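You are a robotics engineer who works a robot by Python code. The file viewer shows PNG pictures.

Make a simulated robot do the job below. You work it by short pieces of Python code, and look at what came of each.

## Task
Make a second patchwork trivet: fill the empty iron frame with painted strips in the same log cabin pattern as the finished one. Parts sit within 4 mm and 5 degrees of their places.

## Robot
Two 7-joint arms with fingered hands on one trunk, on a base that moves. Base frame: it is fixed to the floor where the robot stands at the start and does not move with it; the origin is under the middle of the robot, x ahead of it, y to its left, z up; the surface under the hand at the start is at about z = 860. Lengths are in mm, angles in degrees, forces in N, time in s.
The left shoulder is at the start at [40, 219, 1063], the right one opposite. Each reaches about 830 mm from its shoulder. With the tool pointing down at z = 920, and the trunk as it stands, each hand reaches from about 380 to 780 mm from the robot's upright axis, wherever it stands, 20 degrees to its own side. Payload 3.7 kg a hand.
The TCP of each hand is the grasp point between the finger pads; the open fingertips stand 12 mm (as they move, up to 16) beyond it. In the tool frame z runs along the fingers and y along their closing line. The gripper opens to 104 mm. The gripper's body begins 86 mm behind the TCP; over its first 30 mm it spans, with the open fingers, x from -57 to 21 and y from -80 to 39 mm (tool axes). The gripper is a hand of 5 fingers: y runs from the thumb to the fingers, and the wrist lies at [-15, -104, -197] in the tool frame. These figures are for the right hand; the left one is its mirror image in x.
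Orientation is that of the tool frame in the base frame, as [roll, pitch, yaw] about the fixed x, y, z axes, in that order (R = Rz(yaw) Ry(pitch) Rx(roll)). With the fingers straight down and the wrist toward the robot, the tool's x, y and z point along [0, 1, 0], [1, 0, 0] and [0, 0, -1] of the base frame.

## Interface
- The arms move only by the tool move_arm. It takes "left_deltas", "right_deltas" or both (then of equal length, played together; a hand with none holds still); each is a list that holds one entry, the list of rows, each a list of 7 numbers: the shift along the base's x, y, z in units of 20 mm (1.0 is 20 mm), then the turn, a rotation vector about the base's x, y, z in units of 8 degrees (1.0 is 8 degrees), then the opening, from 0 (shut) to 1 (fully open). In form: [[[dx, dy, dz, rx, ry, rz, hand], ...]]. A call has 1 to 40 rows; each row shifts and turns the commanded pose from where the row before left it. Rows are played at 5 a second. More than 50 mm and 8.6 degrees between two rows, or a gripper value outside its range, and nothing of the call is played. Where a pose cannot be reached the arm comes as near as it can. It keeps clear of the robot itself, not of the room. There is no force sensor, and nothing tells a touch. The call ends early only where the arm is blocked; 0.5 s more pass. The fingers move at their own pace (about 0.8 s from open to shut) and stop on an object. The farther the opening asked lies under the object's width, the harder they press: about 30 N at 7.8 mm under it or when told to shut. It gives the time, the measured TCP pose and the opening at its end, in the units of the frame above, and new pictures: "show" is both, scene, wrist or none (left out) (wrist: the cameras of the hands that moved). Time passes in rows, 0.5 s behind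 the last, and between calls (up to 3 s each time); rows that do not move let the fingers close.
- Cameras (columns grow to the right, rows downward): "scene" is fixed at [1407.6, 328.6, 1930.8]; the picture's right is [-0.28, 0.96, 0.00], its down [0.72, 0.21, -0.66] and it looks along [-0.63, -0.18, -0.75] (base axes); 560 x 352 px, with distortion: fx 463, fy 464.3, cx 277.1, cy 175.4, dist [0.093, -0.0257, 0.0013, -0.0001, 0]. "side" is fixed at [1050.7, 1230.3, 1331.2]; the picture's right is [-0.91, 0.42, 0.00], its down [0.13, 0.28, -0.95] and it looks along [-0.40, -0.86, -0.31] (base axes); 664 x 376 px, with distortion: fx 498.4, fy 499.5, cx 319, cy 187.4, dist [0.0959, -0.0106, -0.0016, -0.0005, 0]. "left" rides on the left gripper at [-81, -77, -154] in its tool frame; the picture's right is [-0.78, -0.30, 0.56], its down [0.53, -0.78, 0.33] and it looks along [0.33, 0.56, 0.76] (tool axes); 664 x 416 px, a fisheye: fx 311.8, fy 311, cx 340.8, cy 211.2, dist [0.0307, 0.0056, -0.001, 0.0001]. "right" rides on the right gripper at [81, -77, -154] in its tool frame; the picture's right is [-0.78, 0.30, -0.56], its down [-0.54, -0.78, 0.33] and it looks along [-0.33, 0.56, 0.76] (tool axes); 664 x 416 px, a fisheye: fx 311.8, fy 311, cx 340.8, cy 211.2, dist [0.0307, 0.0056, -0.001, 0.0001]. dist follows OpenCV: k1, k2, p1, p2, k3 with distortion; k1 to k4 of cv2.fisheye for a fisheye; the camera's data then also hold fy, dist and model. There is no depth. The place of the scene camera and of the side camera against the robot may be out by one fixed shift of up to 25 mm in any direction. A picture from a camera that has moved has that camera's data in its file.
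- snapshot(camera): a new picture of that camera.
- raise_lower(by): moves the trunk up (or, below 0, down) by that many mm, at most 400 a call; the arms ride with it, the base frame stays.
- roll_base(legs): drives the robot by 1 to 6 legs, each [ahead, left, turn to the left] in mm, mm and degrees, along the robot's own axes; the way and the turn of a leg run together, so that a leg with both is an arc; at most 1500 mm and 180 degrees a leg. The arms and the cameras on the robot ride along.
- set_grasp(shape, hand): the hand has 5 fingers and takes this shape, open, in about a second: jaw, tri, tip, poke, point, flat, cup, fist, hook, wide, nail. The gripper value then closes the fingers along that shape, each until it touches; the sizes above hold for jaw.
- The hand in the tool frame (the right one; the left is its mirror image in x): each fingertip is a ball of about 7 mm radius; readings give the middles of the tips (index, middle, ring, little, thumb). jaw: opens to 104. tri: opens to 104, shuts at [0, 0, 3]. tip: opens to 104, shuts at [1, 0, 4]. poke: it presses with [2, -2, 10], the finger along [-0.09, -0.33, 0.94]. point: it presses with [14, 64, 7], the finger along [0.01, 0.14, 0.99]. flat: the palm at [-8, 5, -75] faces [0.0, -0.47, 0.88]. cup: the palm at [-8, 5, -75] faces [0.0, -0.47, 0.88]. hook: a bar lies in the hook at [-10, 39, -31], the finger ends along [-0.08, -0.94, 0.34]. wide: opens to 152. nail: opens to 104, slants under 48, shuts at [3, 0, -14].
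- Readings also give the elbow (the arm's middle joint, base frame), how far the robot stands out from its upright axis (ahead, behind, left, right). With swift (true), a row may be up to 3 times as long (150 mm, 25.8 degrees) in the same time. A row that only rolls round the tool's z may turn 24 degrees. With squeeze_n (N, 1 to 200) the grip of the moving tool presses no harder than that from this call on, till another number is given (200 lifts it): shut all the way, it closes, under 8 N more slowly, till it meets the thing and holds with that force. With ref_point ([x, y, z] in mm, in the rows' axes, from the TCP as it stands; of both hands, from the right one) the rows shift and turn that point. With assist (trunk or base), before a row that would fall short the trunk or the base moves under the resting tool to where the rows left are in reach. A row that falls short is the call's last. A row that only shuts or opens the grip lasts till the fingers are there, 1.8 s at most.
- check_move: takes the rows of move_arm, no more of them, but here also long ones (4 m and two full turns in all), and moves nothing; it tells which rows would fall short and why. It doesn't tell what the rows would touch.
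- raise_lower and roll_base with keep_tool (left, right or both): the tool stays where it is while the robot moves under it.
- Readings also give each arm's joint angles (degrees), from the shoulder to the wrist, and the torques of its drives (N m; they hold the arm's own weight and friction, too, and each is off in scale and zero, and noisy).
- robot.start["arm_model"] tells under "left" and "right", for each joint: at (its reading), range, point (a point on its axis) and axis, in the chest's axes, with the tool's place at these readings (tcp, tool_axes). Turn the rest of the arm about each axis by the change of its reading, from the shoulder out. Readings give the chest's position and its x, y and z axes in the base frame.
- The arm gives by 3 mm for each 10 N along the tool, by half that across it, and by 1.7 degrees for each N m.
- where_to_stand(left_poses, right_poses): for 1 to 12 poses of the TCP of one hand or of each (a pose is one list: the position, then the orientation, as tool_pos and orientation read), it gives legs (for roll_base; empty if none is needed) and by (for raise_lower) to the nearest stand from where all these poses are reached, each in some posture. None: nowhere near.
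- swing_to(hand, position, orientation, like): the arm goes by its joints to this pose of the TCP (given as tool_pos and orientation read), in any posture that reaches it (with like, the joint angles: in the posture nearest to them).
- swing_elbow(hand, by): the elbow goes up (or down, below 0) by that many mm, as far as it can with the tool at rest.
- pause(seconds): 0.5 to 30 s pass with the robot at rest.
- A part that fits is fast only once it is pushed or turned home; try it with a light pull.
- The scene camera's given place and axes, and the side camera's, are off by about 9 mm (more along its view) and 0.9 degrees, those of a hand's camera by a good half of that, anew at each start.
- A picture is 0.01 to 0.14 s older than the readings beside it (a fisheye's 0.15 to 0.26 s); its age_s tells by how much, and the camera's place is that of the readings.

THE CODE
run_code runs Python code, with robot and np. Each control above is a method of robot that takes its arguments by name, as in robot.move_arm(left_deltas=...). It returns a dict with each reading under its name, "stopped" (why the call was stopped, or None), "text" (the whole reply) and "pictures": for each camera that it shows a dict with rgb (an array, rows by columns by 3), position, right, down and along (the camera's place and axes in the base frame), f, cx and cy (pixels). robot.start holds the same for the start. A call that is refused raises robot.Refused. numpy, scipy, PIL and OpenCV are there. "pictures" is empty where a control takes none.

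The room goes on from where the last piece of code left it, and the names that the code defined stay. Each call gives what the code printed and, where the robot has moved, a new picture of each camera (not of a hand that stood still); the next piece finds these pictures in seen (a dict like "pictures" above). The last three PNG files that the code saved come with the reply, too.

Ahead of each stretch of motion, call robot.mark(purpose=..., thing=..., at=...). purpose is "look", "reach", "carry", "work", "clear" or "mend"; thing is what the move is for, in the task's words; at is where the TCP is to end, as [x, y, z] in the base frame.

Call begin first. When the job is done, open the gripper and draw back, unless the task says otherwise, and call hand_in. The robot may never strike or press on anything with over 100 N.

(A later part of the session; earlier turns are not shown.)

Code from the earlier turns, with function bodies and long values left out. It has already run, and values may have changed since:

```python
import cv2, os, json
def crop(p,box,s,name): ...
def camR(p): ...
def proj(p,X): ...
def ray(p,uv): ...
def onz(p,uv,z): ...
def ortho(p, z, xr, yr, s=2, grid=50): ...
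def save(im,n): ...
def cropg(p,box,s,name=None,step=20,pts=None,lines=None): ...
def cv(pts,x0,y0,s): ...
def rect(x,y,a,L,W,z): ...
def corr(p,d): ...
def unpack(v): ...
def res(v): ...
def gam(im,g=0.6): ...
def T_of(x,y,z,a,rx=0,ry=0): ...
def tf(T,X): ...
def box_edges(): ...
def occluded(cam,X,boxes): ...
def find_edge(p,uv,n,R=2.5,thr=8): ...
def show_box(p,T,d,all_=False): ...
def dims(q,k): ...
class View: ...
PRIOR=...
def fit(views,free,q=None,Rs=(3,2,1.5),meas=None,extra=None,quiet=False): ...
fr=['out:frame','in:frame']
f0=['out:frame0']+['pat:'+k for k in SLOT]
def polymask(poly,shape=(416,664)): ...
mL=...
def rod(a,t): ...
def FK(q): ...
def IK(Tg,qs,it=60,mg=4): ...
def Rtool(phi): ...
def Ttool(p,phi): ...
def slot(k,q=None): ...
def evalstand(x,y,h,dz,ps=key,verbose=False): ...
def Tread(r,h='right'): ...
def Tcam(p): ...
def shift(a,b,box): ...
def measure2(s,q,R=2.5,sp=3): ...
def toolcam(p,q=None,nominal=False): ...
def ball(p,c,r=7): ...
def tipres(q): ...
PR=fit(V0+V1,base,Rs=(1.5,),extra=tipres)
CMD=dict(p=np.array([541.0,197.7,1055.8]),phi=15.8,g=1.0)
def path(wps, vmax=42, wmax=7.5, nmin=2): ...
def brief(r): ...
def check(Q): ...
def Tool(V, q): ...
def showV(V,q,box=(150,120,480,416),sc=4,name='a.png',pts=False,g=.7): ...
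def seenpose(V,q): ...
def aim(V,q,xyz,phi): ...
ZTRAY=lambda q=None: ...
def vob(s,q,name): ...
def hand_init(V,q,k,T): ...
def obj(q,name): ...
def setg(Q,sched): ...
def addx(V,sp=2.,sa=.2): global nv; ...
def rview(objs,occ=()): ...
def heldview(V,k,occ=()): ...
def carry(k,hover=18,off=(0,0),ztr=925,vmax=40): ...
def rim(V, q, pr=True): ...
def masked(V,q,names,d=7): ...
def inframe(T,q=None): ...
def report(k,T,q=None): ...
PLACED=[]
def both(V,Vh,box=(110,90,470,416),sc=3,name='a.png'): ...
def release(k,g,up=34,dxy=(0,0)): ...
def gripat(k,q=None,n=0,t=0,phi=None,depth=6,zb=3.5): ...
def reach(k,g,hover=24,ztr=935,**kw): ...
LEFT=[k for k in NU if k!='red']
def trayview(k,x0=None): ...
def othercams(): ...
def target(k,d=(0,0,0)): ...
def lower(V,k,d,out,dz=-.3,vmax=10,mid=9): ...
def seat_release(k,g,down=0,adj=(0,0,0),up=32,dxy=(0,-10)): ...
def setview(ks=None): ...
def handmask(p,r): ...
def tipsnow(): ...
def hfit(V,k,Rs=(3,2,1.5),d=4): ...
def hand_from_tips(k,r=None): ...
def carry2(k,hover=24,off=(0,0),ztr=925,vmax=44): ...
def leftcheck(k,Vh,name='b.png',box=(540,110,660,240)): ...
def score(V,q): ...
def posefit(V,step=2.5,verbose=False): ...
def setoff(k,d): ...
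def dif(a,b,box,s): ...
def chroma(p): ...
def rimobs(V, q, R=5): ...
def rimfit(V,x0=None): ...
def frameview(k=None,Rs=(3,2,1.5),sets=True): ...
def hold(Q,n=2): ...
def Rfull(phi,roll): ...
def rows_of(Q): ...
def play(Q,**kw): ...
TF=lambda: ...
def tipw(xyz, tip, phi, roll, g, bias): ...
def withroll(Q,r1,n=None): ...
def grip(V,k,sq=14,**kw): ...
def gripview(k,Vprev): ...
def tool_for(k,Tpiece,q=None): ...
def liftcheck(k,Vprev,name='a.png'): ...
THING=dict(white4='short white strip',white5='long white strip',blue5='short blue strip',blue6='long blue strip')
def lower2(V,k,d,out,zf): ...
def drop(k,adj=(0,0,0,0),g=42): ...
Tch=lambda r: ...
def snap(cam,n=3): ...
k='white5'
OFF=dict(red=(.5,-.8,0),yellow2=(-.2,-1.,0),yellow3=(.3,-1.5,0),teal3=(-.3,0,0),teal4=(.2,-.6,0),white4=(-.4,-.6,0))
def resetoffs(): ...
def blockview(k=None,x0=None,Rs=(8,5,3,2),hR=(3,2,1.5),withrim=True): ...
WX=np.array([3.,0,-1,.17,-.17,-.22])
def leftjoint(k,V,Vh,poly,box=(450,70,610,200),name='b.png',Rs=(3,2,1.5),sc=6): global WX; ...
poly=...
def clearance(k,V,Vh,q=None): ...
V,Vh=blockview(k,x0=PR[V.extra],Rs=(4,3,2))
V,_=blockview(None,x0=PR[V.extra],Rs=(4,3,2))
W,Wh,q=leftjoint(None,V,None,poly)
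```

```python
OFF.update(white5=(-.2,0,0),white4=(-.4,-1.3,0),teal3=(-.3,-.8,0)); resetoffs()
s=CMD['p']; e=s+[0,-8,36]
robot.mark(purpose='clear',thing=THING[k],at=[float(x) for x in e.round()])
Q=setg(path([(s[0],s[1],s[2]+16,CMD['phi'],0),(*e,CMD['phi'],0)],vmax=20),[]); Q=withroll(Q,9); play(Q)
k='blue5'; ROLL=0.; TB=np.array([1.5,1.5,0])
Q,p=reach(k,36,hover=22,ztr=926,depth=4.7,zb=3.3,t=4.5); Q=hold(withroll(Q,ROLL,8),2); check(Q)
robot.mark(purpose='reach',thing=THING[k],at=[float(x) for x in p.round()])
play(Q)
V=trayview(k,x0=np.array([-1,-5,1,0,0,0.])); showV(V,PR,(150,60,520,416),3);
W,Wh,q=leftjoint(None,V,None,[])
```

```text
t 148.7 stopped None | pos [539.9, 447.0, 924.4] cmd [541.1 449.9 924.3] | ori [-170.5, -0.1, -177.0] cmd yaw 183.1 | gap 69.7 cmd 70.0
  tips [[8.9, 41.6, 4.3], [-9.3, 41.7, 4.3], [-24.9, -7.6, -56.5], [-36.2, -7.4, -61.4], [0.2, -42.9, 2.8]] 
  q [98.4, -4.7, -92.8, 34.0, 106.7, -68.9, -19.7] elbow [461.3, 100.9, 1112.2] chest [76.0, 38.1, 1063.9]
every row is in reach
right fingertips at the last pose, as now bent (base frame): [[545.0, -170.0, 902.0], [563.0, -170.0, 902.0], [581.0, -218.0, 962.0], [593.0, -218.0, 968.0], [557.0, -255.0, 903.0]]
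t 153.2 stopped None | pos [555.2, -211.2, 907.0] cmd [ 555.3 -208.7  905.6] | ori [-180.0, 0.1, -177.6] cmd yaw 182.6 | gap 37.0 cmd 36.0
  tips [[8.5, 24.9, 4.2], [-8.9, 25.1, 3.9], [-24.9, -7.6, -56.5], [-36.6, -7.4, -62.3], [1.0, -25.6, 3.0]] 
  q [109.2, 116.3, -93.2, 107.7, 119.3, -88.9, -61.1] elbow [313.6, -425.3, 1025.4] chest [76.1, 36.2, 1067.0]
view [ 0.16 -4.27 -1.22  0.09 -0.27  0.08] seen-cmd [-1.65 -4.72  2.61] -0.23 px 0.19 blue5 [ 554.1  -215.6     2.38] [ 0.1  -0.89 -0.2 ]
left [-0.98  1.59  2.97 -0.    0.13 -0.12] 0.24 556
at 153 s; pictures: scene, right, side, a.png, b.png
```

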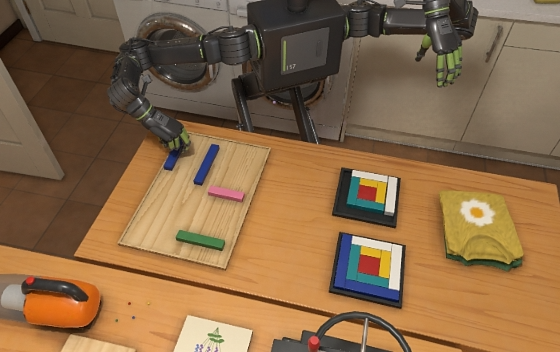

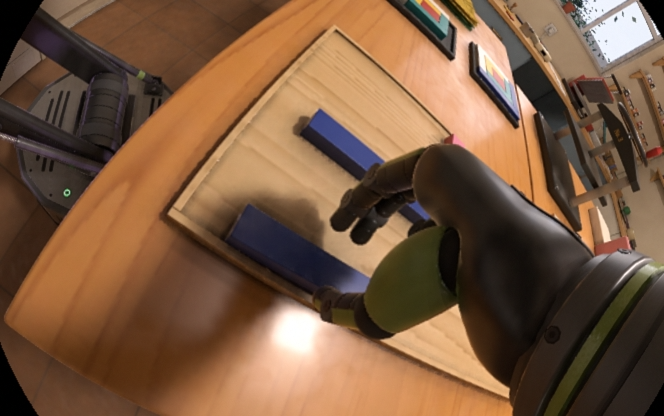

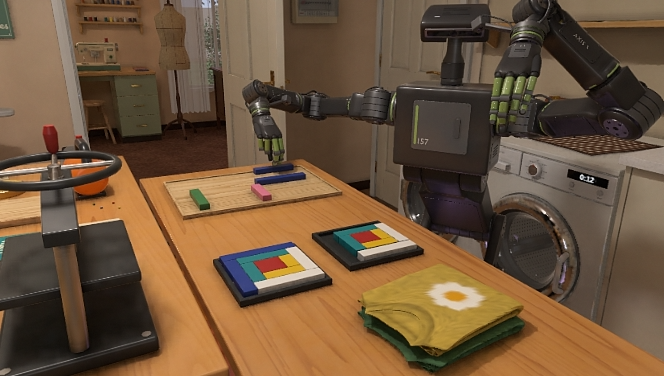

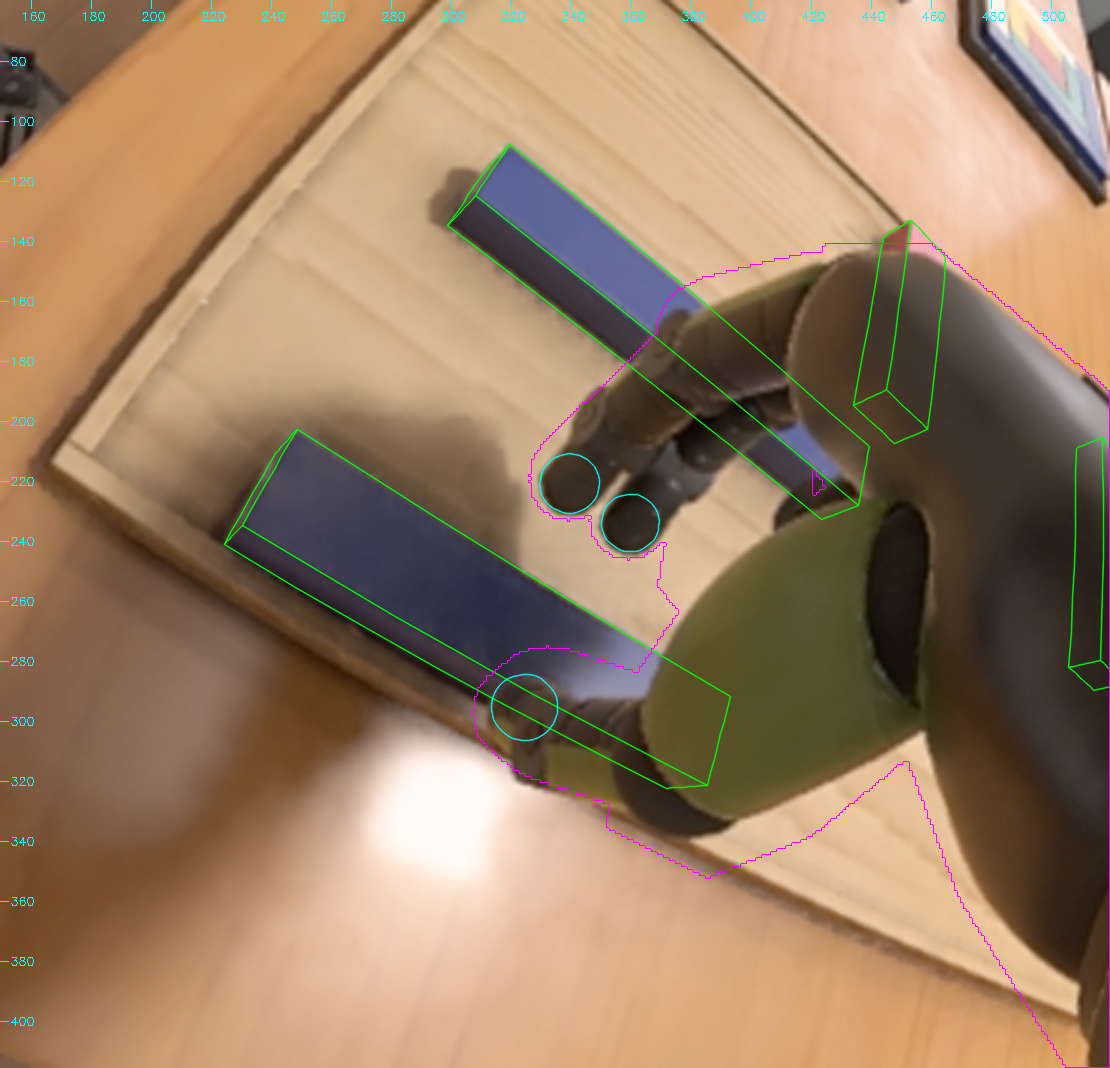

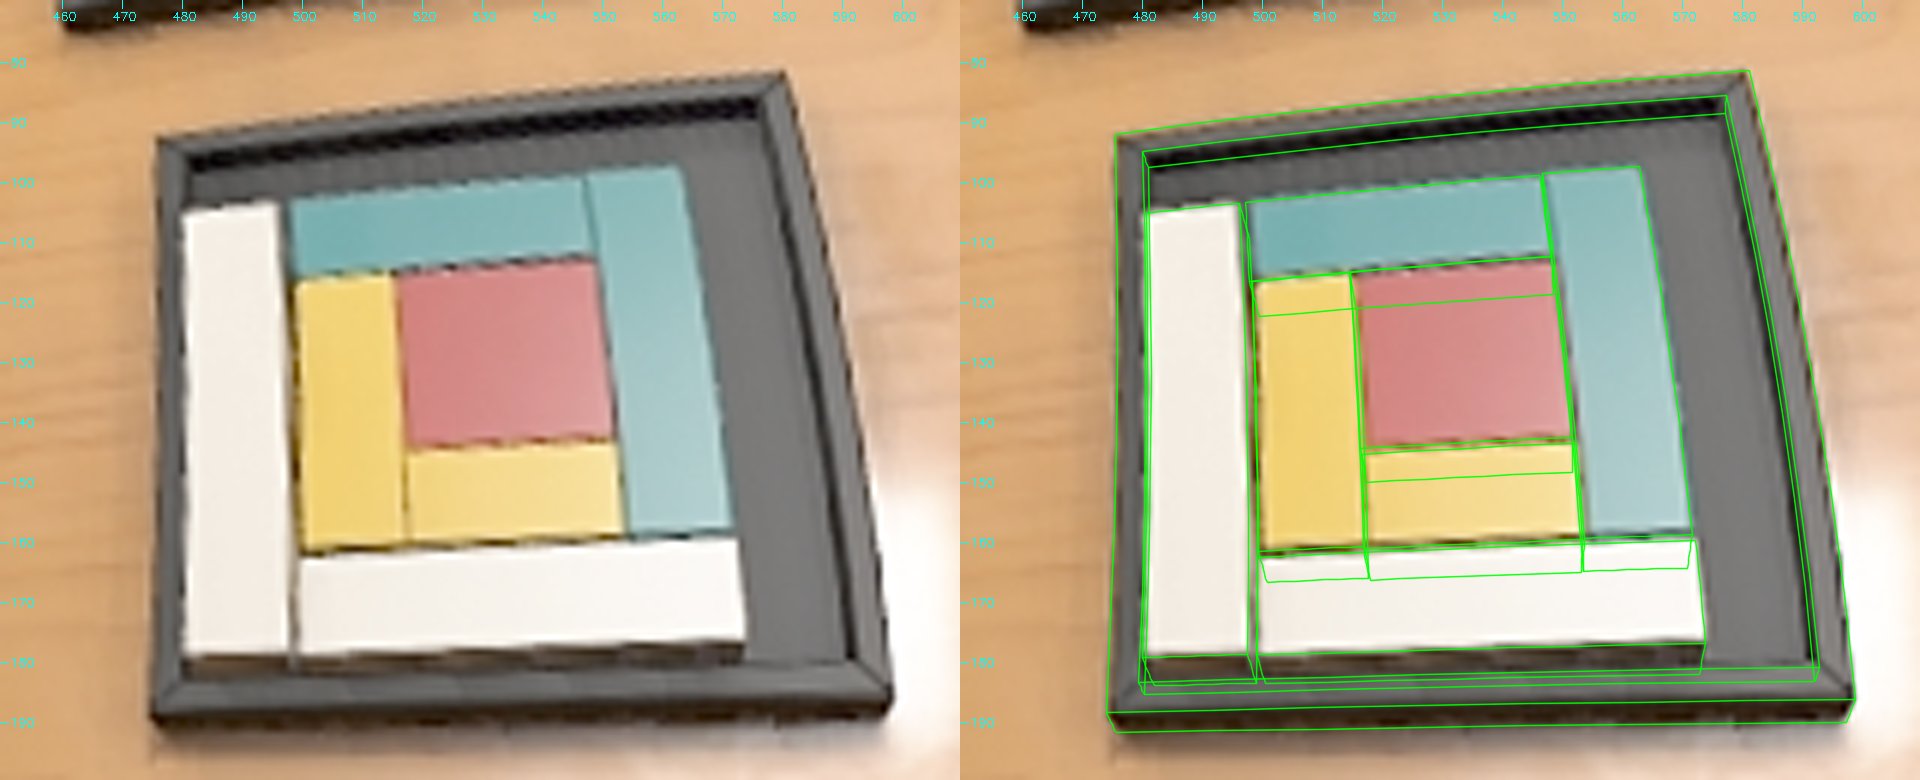

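```python
showV(V,PR,(200,95,400,310),5,'a.png',pts=True,g=.45);
PRIOR_b=PRIOR.get('blue5'); print(PRIOR_b)
for objs in (['tray:'+s for s in LEFT],['tray:'+s for s in LEFT]+['out:frame','out:frame0']+f0[1:]):
    V2=View('right',V.p,objs,V.mask); addx(V2,3,.2); V2.r=V.r; V2.cmd=V.cmd; PR[V2.extra]=PR[V.extra].copy()
    for b5 in ([554.0,-214.7,2.6],PR['blue5']):
        q=dict(PR); q['blue5']=np.array(b5)
        q=fit([V2],[V2.extra],q=q,Rs=(2.5,1.5,1.5)); print('seen-cmd',seenpose(V2,q)[0]-V.cmd['p'],seenpose(V2,q)[1]-V.cmd['phi'])
```

```text
None
v83 [-0.71 -5.6   0.34 -0.06 -0.09  0.01] +- [0.47 0.52 0.52 0.13 0.09 0.11]
median px [('right', 98, 0.27)]
seen-cmd [-1.81 -3.35  1.62] -0.331290772305735
v83 [ 0.21 -4.48 -1.43  0.04 -0.27  0.04] +- [0.46 0.52 0.47 0.13 0.09 0.1 ]
median px [('right', 97, 0.19)]
seen-cmd [-1.7  -4.81  2.83] -0.23530974730931575
v84 [-1.17 -5.67  0.6  -0.06 -0.02  0.15] +- [0.23 0.23 0.33 0.05 0.04 0.05]
median px [('right', 392, 0.25)]
seen-cmd [-2.01 -3.23  1.27] -0.4547645607932367
v84 [-0.5  -4.93 -1.28 -0.05 -0.14  0.14] +- [0.23 0.23 0.33 0.05 0.04 0.05]
median px [('right', 389, 0.23)]
seen-cmd [-1.99 -4.72  2.64] -0.3992191552178781
at 153 s; pictures: a.png
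```

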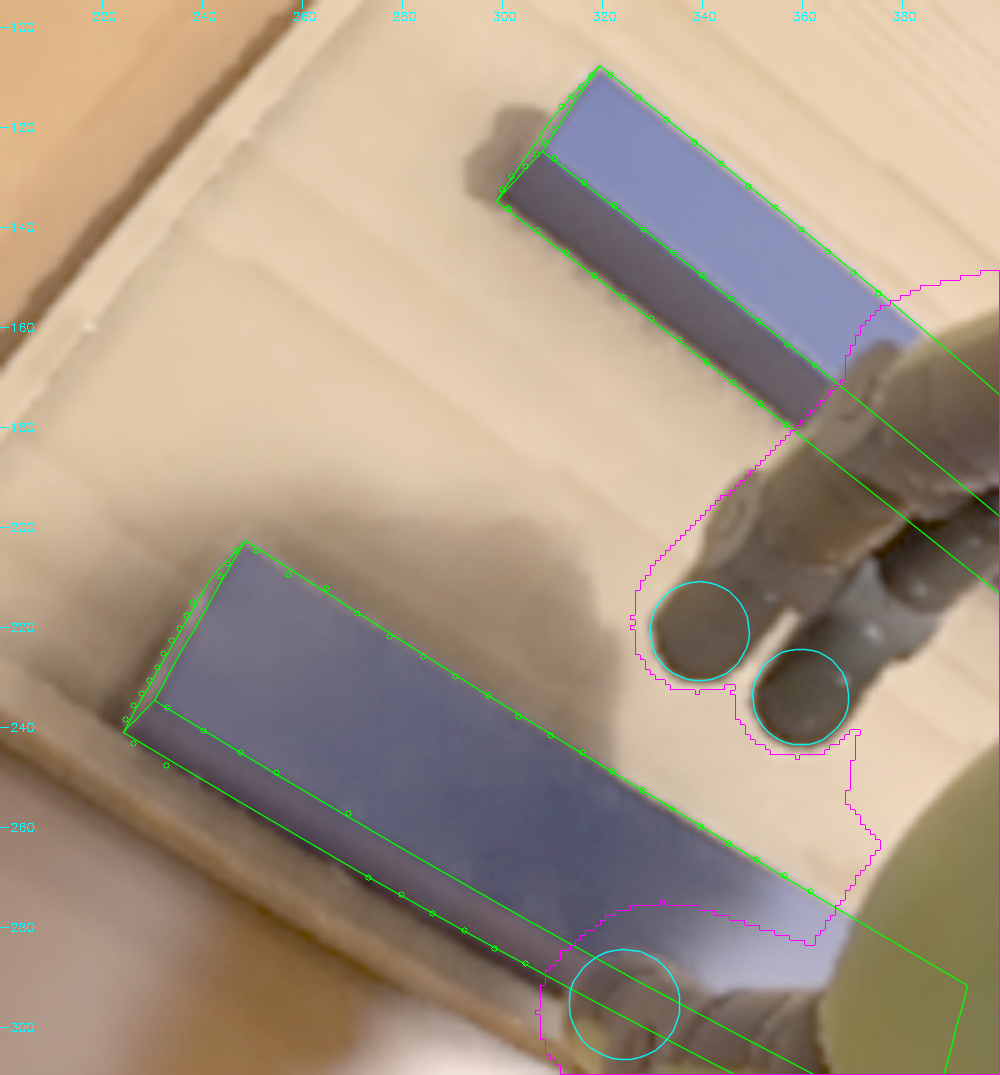

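```python
PR['blue5']=np.array([554.05,-215.0,2.45]); PR.update(fit([V],[V.extra],Rs=(2,1.5),quiet=True)); print(seenpose(V,PR)[0]-V.cmd['p'])
grip(V,k,t=3.0,depth=4.8,zb=3.3)
V,Vh=gripview(k,V); showV(Vh,PR,(190,150,410,340),5,'a.png',pts=True,g=.5);
```

```text
[-1.72 -3.9   1.98]
[ 555.64 -208.1   881.55   92.72    0.      0.  ]
t 156.2 stopped None | pos [556.9, -210.9, 882.4] cmd [ 555.6 -208.1  881.6] | ori [-179.9, 0.0, -177.6] cmd yaw 182.7 | gap 17.9 cmd 0.0
  tips [[9.0, 10.6, 3.6], [-8.7, 11.1, 2.9], [-24.7, -7.0, -61.9], [-35.6, -7.7, -66.5], [0.2, -24.6, 3.8]] 
  q [108.5, 117.1, -96.6, 108.1, 118.3, -85.6, -63.3] elbow [310.7, -422.8, 1019.3] chest [75.1, 34.6, 1063.5]
view [ 0.06 -6.23  0.97  0.17 -0.32  0.02] seen-cmd [-0.27 -2.73  1.29] -0.36 px 0.15
expected [ 1.5   4.12  2.17  0.09 -0.13  0.38]
hand_blue5 [ 1.01  6.6   2.11 -0.83  2.05  0.78] +- [0.1  0.29 0.49 0.28 0.74 0.41]
median px [('right', 44, 0.19)]
at 156 s; pictures: scene, right, side, a.png
```

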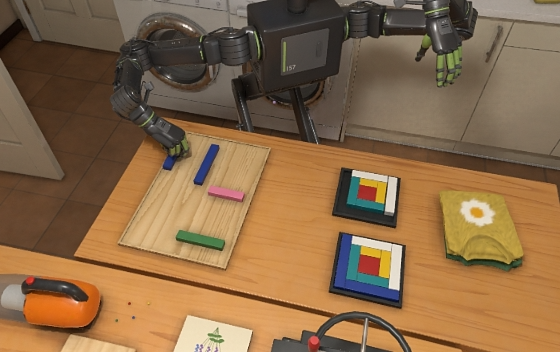

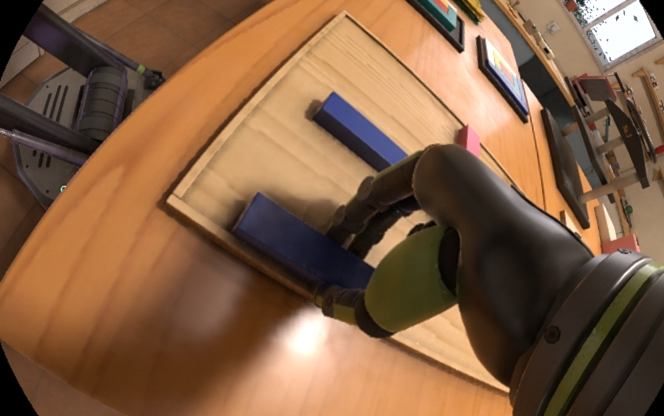

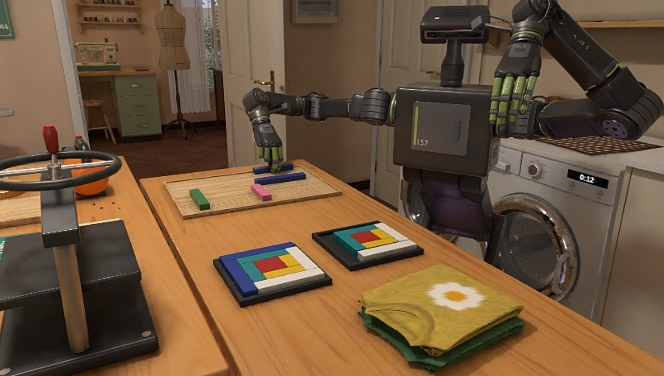

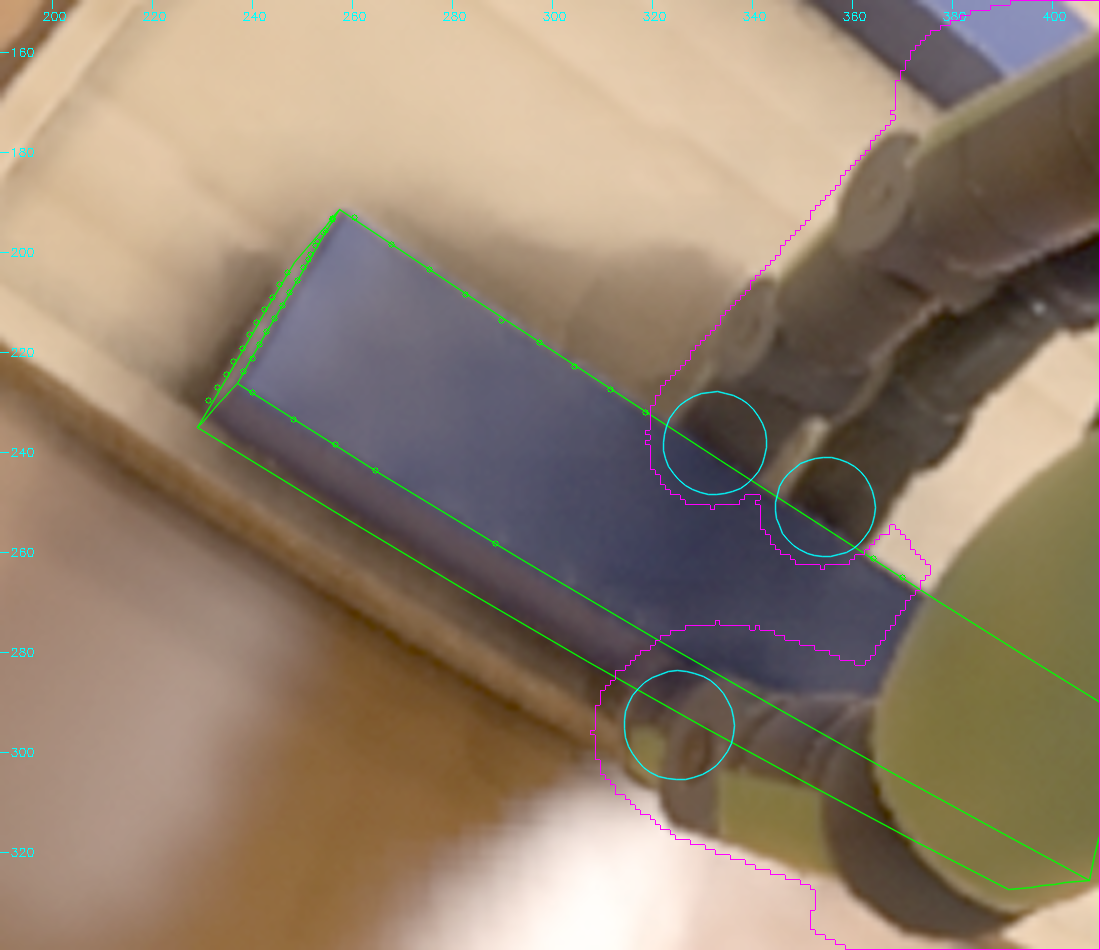

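```python
V,Vh=liftcheck(k,V); showV(Vh,PR,(190,150,410,340),5,'a.png',pts=True,g=.5);
```

```text
t 157.7 stopped None | pos [556.3, -211.4, 898.5] cmd [ 555.6 -208.1  897.6] | ori [-180.0, -0.1, -177.6] cmd yaw 182.7 | gap 17.6 cmd 0.0
  tips [[9.0, 10.6, 3.6], [-8.7, 11.1, 2.9], [-25.1, -4.4, -64.3], [-36.9, -5.2, -71.5], [0.2, -24.6, 3.8]] 
  q [108.5, 116.5, -93.8, 107.8, 119.2, -87.8, -61.8] elbow [310.5, -423.2, 1022.4] chest [75.1, 34.8, 1063.5]
hand_blue5 [ 1.05  6.57  1.89 -1.    0.65  1.96] +- [0.21 0.38 0.65 0.49 0.83 0.86]
median px [('right', 33, 0.22)]
change [ 0.04 -0.03 -0.22 -0.17 -1.4   1.18]
at 158 s; pictures: scene, right, side, a.png
```

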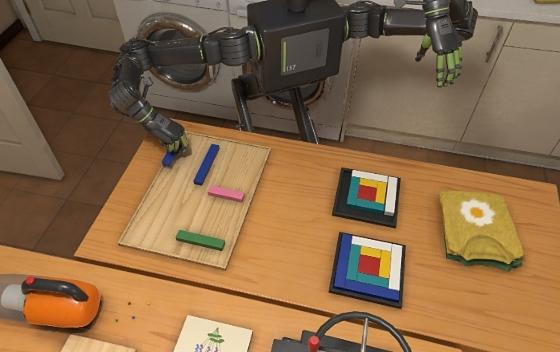

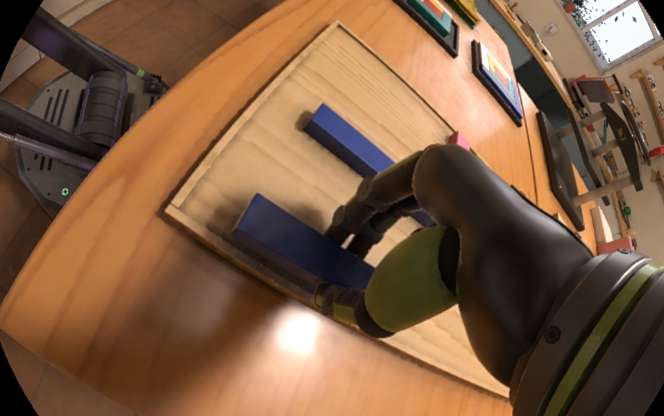

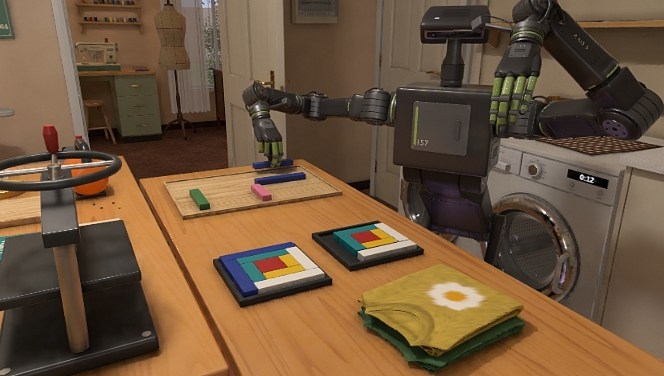

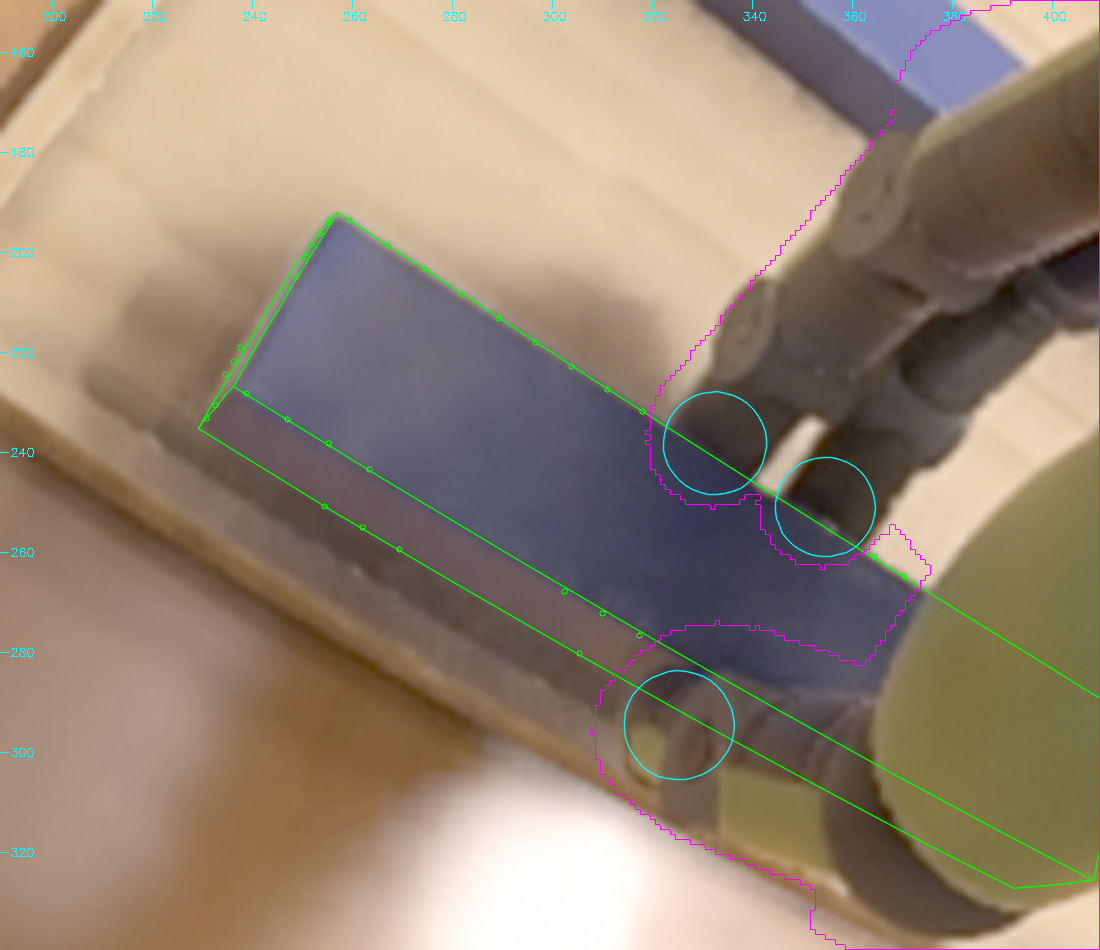

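```python
LEFT.remove(k); ROLL=12.; BIAS=np.array([1.2,5.,0]); print(PR['frame0'])
Q,p=carry2(k,hover=24,off=(7,0),ztr=922,vmax=42); Q=hold(withroll(Q,ROLL),2); print(Q.round(1)[[0,1,2,-6,-5,-4,-3]],len(Q))
p2,phi2=tool_for(k,slot(k))
r=robot.check_move(right_deltas=rows_of(np.vstack([Q,[*(p2+BIAS+[3,0,10]),phi2,0,ROLL]]))); print(r['text'])
assert 'every row is in reach' in r['text']
play(Q)
V,Vh=blockview(k,x0=np.array([2,2.,0,0,0,0])); both(V,Vh,(110,110,470,416),3)
L=snap('left'); save(cropg({**L,'rgb':gam(L['rgb'],.7)},(430,0,664,210),5,step=10),'b.png')
```

```text
[782.69 414.68   2.  ]
[[ 556.7 -200.   902.3   91.1    0.     0.7]
 [ 560.  -174.5  914.1   86.4    0.     1.4]
 [ 565.2 -133.5  918.3   79.7    0.     2.1]
 [ 623.4  320.6  917.8   13.7    0.     9.9]
 [ 628.6  361.8  914.9    7.7    0.    10.6]
 [ 632.1  388.6  906.7    3.8    0.    11.3]
 [ 633.2  397.3  903.1    2.7    0.    12. ]] 19
every row is in reach
right fingertips at the last pose, as now bent (base frame): [[639.0, 404.0, 883.0], [640.0, 386.0, 884.0], [639.0, 370.0, 954.0], [641.0, 358.0, 960.0], [605.0, 393.0, 892.0]]
t 162.4 stopped None | pos [634.4, 393.6, 903.5] cmd [633.2 397.3 903.1] | ori [-167.9, -0.3, 92.5] cmd yaw 92.7 | gap 15.6 cmd 0.0
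  tips [[9.0, 10.6, 3.6], [-8.9, 10.9, 3.7], [-25.1, -4.0, -66.9], [-36.9, -5.2, -71.5], [0.2, -24.6, 3.8]] 
  q [96.9, -5.4, -95.1, 30.1, 75.2, -83.8, 69.4] elbow [461.8, 106.2, 1099.6] chest [76.9, 37.2, 1065.5]
view [-6.58  0.56  1.44 -0.11  0.47 -0.77] seen-cmd [ 0.49 -6.09 -3.56] -0.09 px 0.34 255
hand_blue5 [ 0.08  5.86  1.59  0.42  2.91 -1.67] +- [0.11 0.33 0.63 0.3  0.63 0.5 ]
median px [('right', 58, 0.22)]
  blue5    off dx dy dz dyaw rx ry [ 9.32 -2.28 20.01  1.1  15.11 -1.14]
at 162 s; pictures: scene, right, side, a.png, b.png
```

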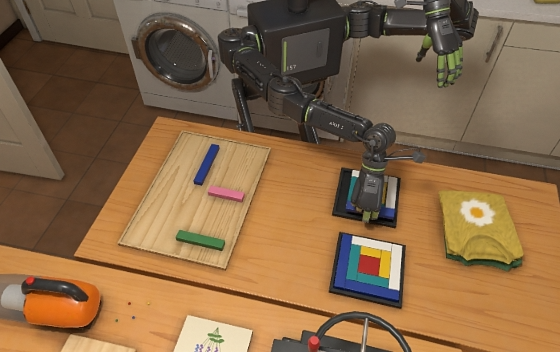

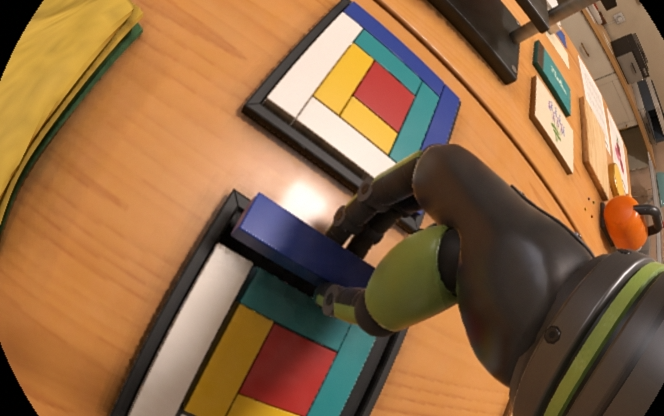

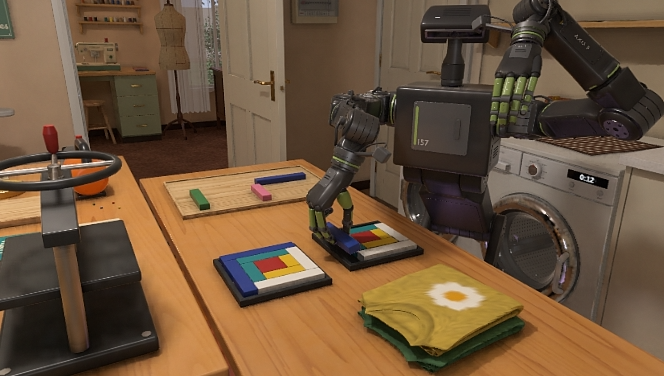

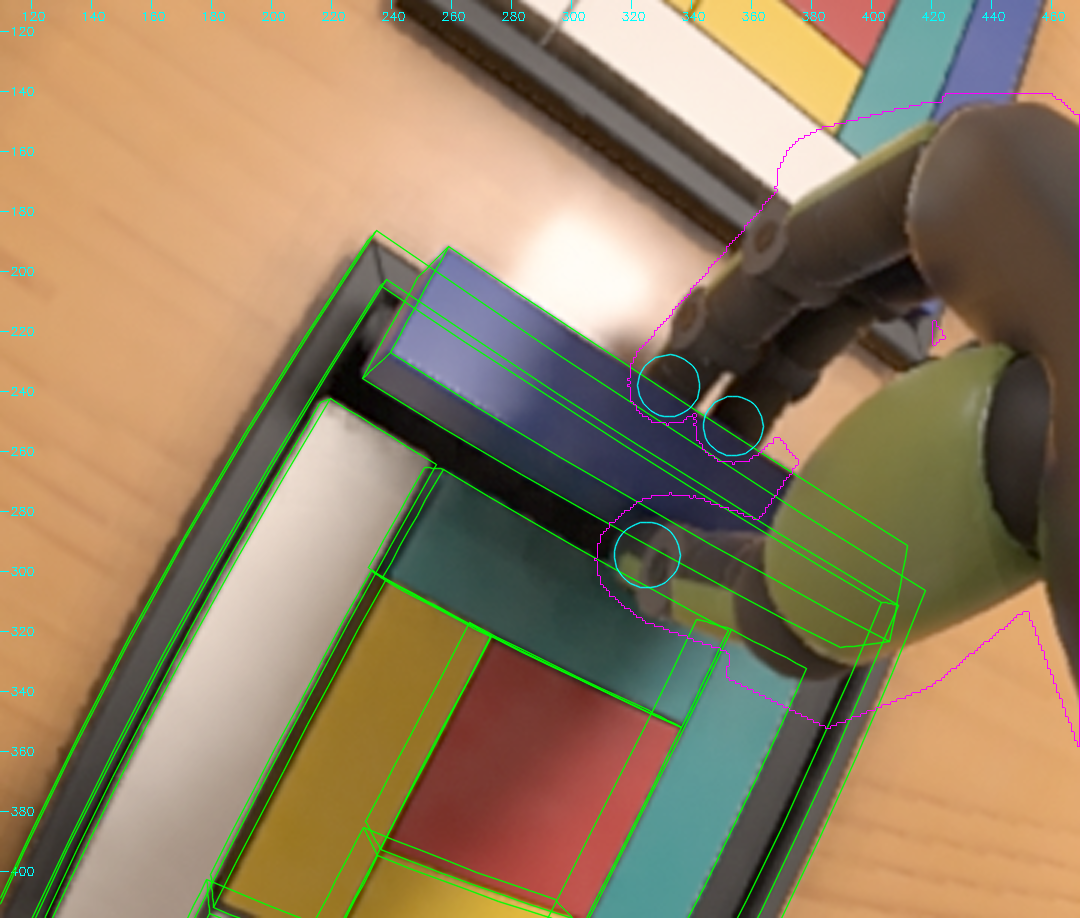

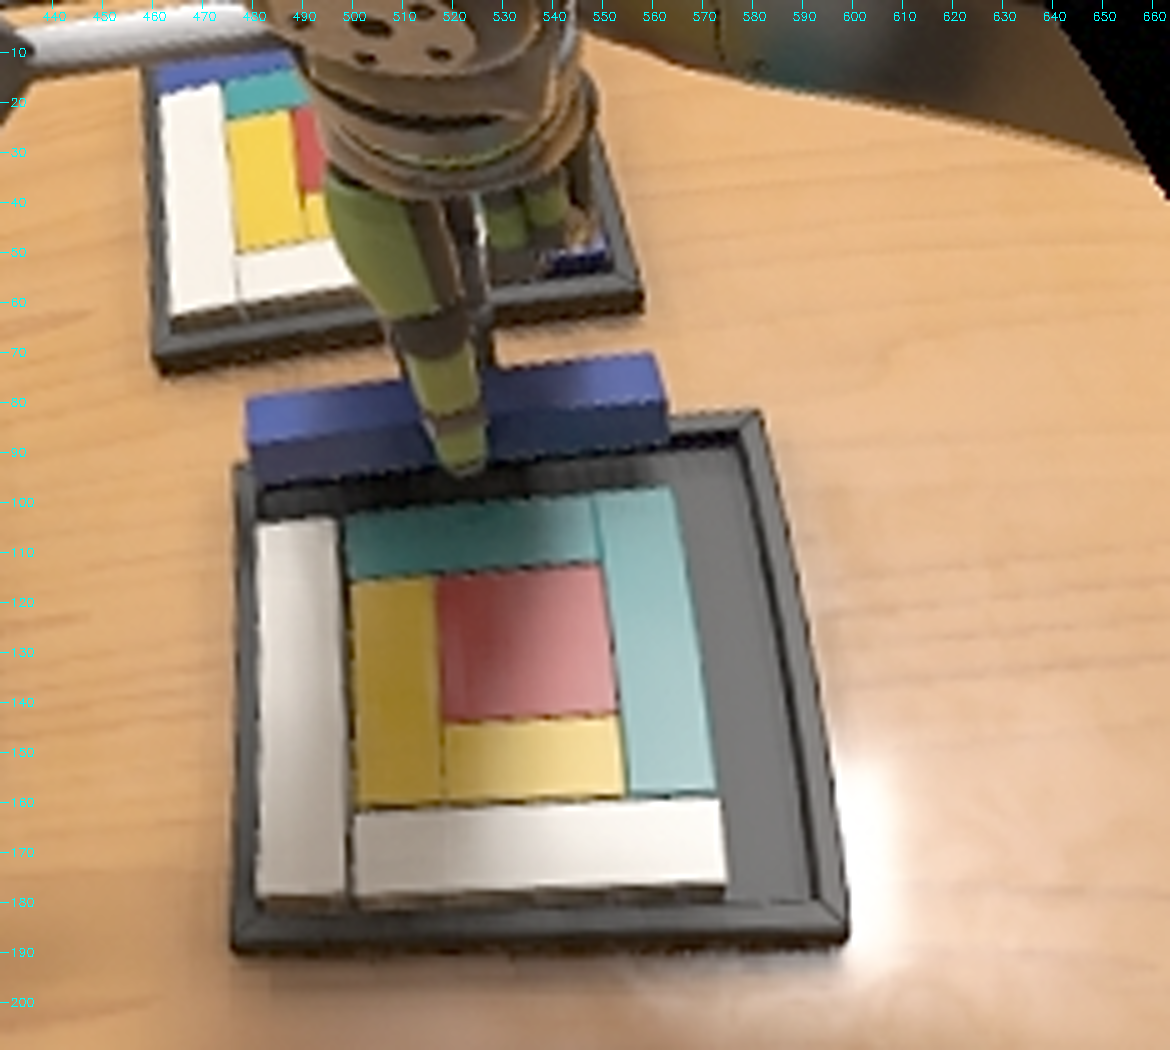

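```python
def blockview2(k,starts,extra=()):
    so=['set:'+s for s in PLACED]
    V=rview(fr+so+list(extra)); m0=V.mask
    if k: V.mask=masked(V,PR,['hand:'+k],9)
    PRIOR[V.extra]=(np.zeros(6),np.r_[[4.]*3,[.2]*3]); c=[]; Rc=camR(V.p)
    for d in starts:
        q=dict(PR); q[V.extra]=np.r_[Rc@np.array(d,float),0,0,0]; q=fit([V],[V.extra],q=q,Rs=(4,2.5,1.5,1.5),quiet=True)
        r=V.res(q,True); c.append((np.sum(np.exp(-r**2/.4**2/2)),q[V.extra])); print(d,round(c[-1][0]),seenpose(V,q)[0]-V.cmd['p'],round(seenpose(V,q)[1]-V.cmd['phi'],2),q[V.extra][3:])
    PR[V.extra]=max(c,key=lambda x:x[0])[1]; V.measure(PR,1.5); Vh=None
    if k:
        Vh=heldview(V,k); Vh.mask=m0; Vh.occ=so
        PR.update(fit([Vh],['hand_'+k],Rs=(2,1.5))); report(k,Vh.ob(PR,'hand:'+k)[0])
    return V,Vh
print(f0)
V,Vh=blockview2(k,[(0,0,0),(-3,3,0),(-3,0,0),(0,3,0),(-5,5,0)],f0); both(V,Vh,(110,110,470,416),3)
poly=[[(480,0),(664,0),(664,35),(560,15),(548,50),(530,60),(530,97),(512,97),(503,60),(492,40)]]
W,Wh,q=leftjoint(k,V,Vh,poly,box=(460,55,610,195)); clearance(k,V,Vh,q)
```

```text
['out:frame0', 'pat:red', 'pat:yellow2', 'pat:yellow3', 'pat:teal3', 'pat:teal4', 'pat:white4', 'pat:white5', 'pat:blue5', 'pat:blue6']
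(0, 0, 0) 457 [-0.12 -5.58  0.01] -0.31 [ 0.21 -0.08 -0.02]
(-3, 3, 0) 457 [-0.11 -5.37  0.14] -0.39 [ 0.12 -0.03 -0.01]
(-3, 0, 0) 459 [-0.12 -5.44  0.1 ] -0.36 [ 0.15 -0.05 -0.01]
(0, 3, 0) 458 [-0.11 -5.4   0.12] -0.38 [ 0.14 -0.03 -0.01]
(-5, 5, 0) 457 [-0.11 -5.36  0.14] -0.39 [ 0.12 -0.03 -0.01]
hand_blue5 [ 0.07  5.86  1.58  0.44  2.88 -1.68] +- [0.11 0.33 0.63 0.29 0.63 0.5 ]
median px [('right', 57, 0.25)]
  blue5    off dx dy dz dyaw rx ry [ 8.72 -1.61 23.65  0.67 14.88 -1.97]
left [-1.76  0.38  3.09 -0.15  0.19 -0.15] 0.28 464
v88 [-3.55  0.71 -2.38  0.1  -0.03 -0.02] +- [0.2  0.19 0.1  0.04 0.05 0.02]
v89 [-2.09  0.04  3.03 -0.2   0.22 -0.13] +- [0.89 0.95 0.71 0.11 0.12 0.08]
hand_blue5 [ 0.31  6.29  2.66 -0.07  2.54 -0.39] +- [0.12 0.25 0.34 0.34 0.53 0.41]
median px [('right', 760, 0.31), ('right', 57, 0.3), ('left', 464, 0.28), ('left', 63, 0.16)]
  blue5    off dx dy dz dyaw rx ry [ 8.56 -1.29 24.89  0.42 14.58 -0.56]
seen-cmd [-0.08 -5.35  0.19] -0.4
bottom corners [[81.4, -52.1, 5.6], [57.3, -52.3, 11.9], [80.5, 75.7, 6.9], [56.4, 75.5, 13.1]]
tips (z of ball bottom) [[88.0, 20.5, 8.5], [88.5, 2.6, 8.3], [53.7, 11.3, 15.6]]
at 162 s; pictures: a.png, b.png
```

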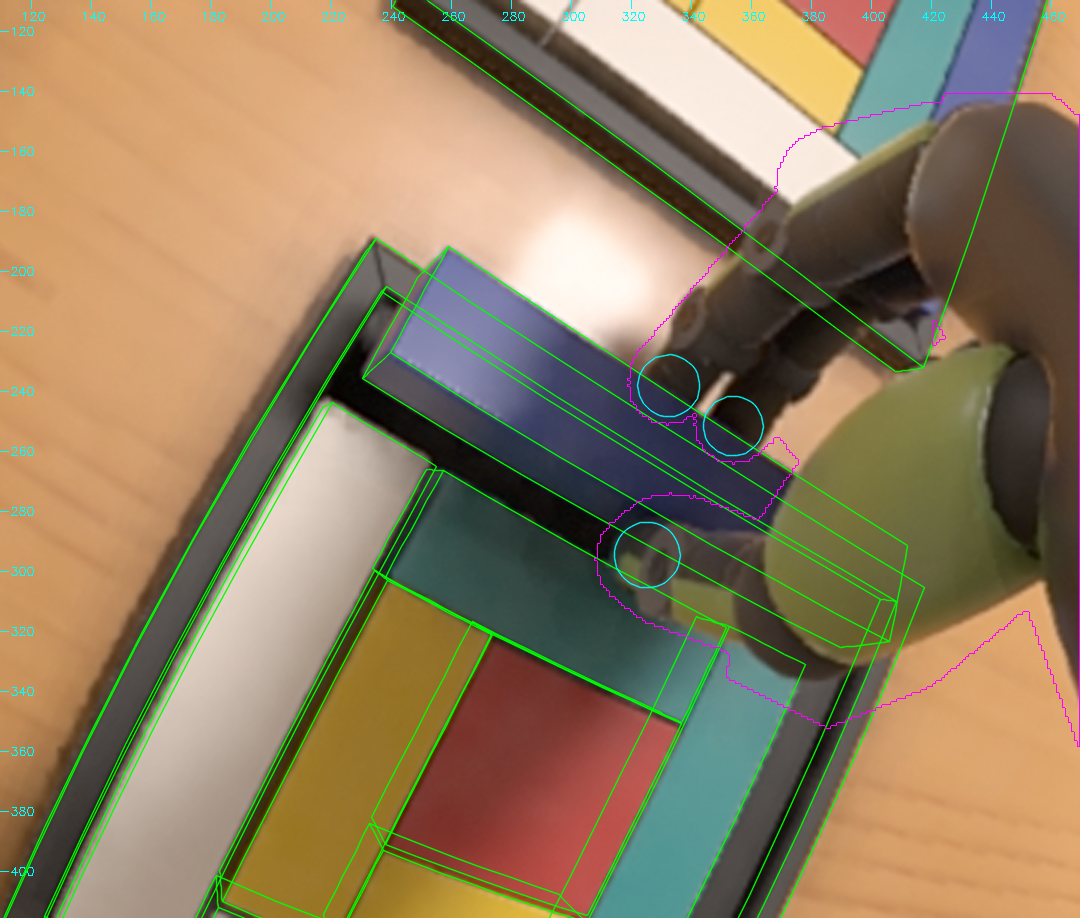

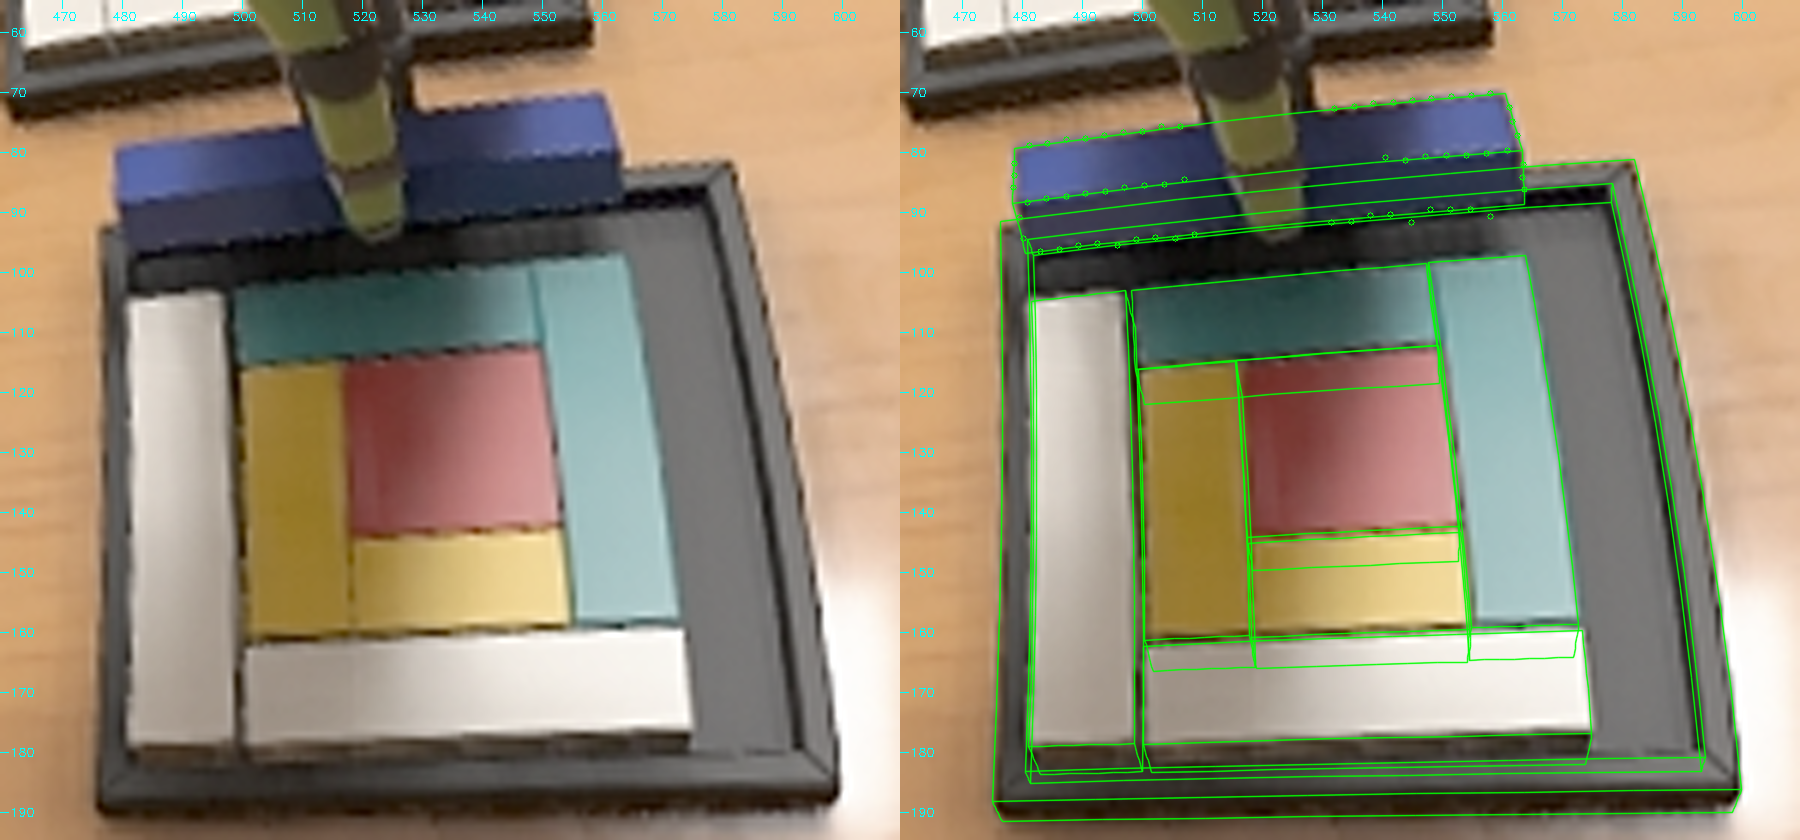

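```python
PR.update({n:q[n] for n in (V.extra,'hand_'+k)}); ROLL=10.5
lower2(V,k,(3.1,.4,0),out=(1.5,0),zf=10.9)
d0=camR(V.p).T@PR[V.extra][:3]
V,Vh=blockview2(k,[d0,d0+[1.5,0,0],d0-[1.5,0,0]],f0); both(V,Vh,(130,150,450,416),4)
poly=[[(480,0),(664,0),(664,35),(560,15),(548,55),(530,65),(530,104),(511,104),(503,65),(492,45)]]
W,Wh,q=leftjoint(k,V,Vh,poly,box=(460,55,610,195)); clearance(k,V,Vh); clearance(k,V,Vh,q)
```

```text
[[630.46 398.34 898.94   2.11   0.    10.5 ]
 [629.29 398.78 892.3    2.11   0.    10.5 ]
 [629.29 398.78 889.25   2.11   0.    10.5 ]
 [628.69 398.78 889.25   2.11   0.    10.5 ]
 [628.09 398.78 889.25   2.11   0.    10.5 ]
 [627.79 398.78 889.25   2.11   0.    10.5 ]]
t 164.4 stopped None | pos [628.6, 395.0, 889.9] cmd [627.8 398.8 889.3] | ori [-169.5, 0.1, 91.9] cmd yaw 92.1 | gap 15.6 cmd 0.0
  tips [[9.0, 10.6, 3.6], [-8.9, 10.9, 3.7], [-25.1, -4.0, -66.9], [-36.9, -5.2, -71.5], [0.2, -24.6, 3.8]] 
  q [95.9, -4.4, -96.1, 34.5, 73.3, -83.4, 73.8] elbow [465.5, 98.4, 1090.8] chest [76.8, 37.3, 1065.5]
[-3.07  3.05  0.22] 439 [ 0.94 -5.98 -1.63] -0.18 [0.15 0.05 0.05]
[-1.57  3.05  0.22] 439 [ 0.94 -5.99 -1.63] -0.18 [0.16 0.05 0.05]
[-4.57  3.05  0.22] 435 [ 0.15 -5.45 -0.51] -0.35 [-0.09  0.    0.11]
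hand_blue5 [-0.61  5.74  2.57 -0.9  -3.05  1.29] +- [0.13 0.39 0.75 0.31 1.03 0.52]
median px [('right', 39, 0.13)]
  blue5    off dx dy dz dyaw rx ry [ 4.61 -1.2   8.86 -0.36  7.25  1.47]
left [-0.93  0.08  2.42 -0.12  0.06 -0.11] 0.29 431
v90 [-2.6   0.67  0.15  0.14  0.06  0.05] +- [0.18 0.18 0.09 0.04 0.05 0.02]
v91 [-0.47 -0.04  2.09 -0.09 -0.02 -0.05] +- [0.88 0.63 0.76 0.07 0.13 0.07]
hand_blue5 [ 0.28  5.43  2.62  1.19 -0.07 -2.28] +- [0.12 0.32 0.44 0.3  0.71 0.38]
median px [('right', 739, 0.3), ('right', 47, 0.41), ('left', 431, 0.27), ('left', 46, 0.25)]
  blue5    off dx dy dz dyaw rx ry [ 4.9  -0.25  8.9   1.04 10.25 -2.4 ]
seen-cmd [ 0.92 -5.93 -1.59] -0.2
bottom corners [[78.9, -52.7, -7.0], [54.2, -52.5, -3.8], [79.7, 75.1, -10.2], [55.0, 75.3, -7.1]]
tips (z of ball bottom) [[83.9, 21.3, -6.9], [84.2, 3.5, -7.1], [49.3, 12.4, -0.8]]
bottom corners [[79.8, -50.3, -11.7], [55.3, -50.9, -7.3], [77.5, 77.4, -6.4], [53.0, 76.8, -2.0]]
tips (z of ball bottom) [[83.9, 21.4, -6.9], [84.2, 3.5, -7.0], [49.2, 12.4, -0.8]]
at 164 s; pictures: scene, right, side, a.png, b.png
```

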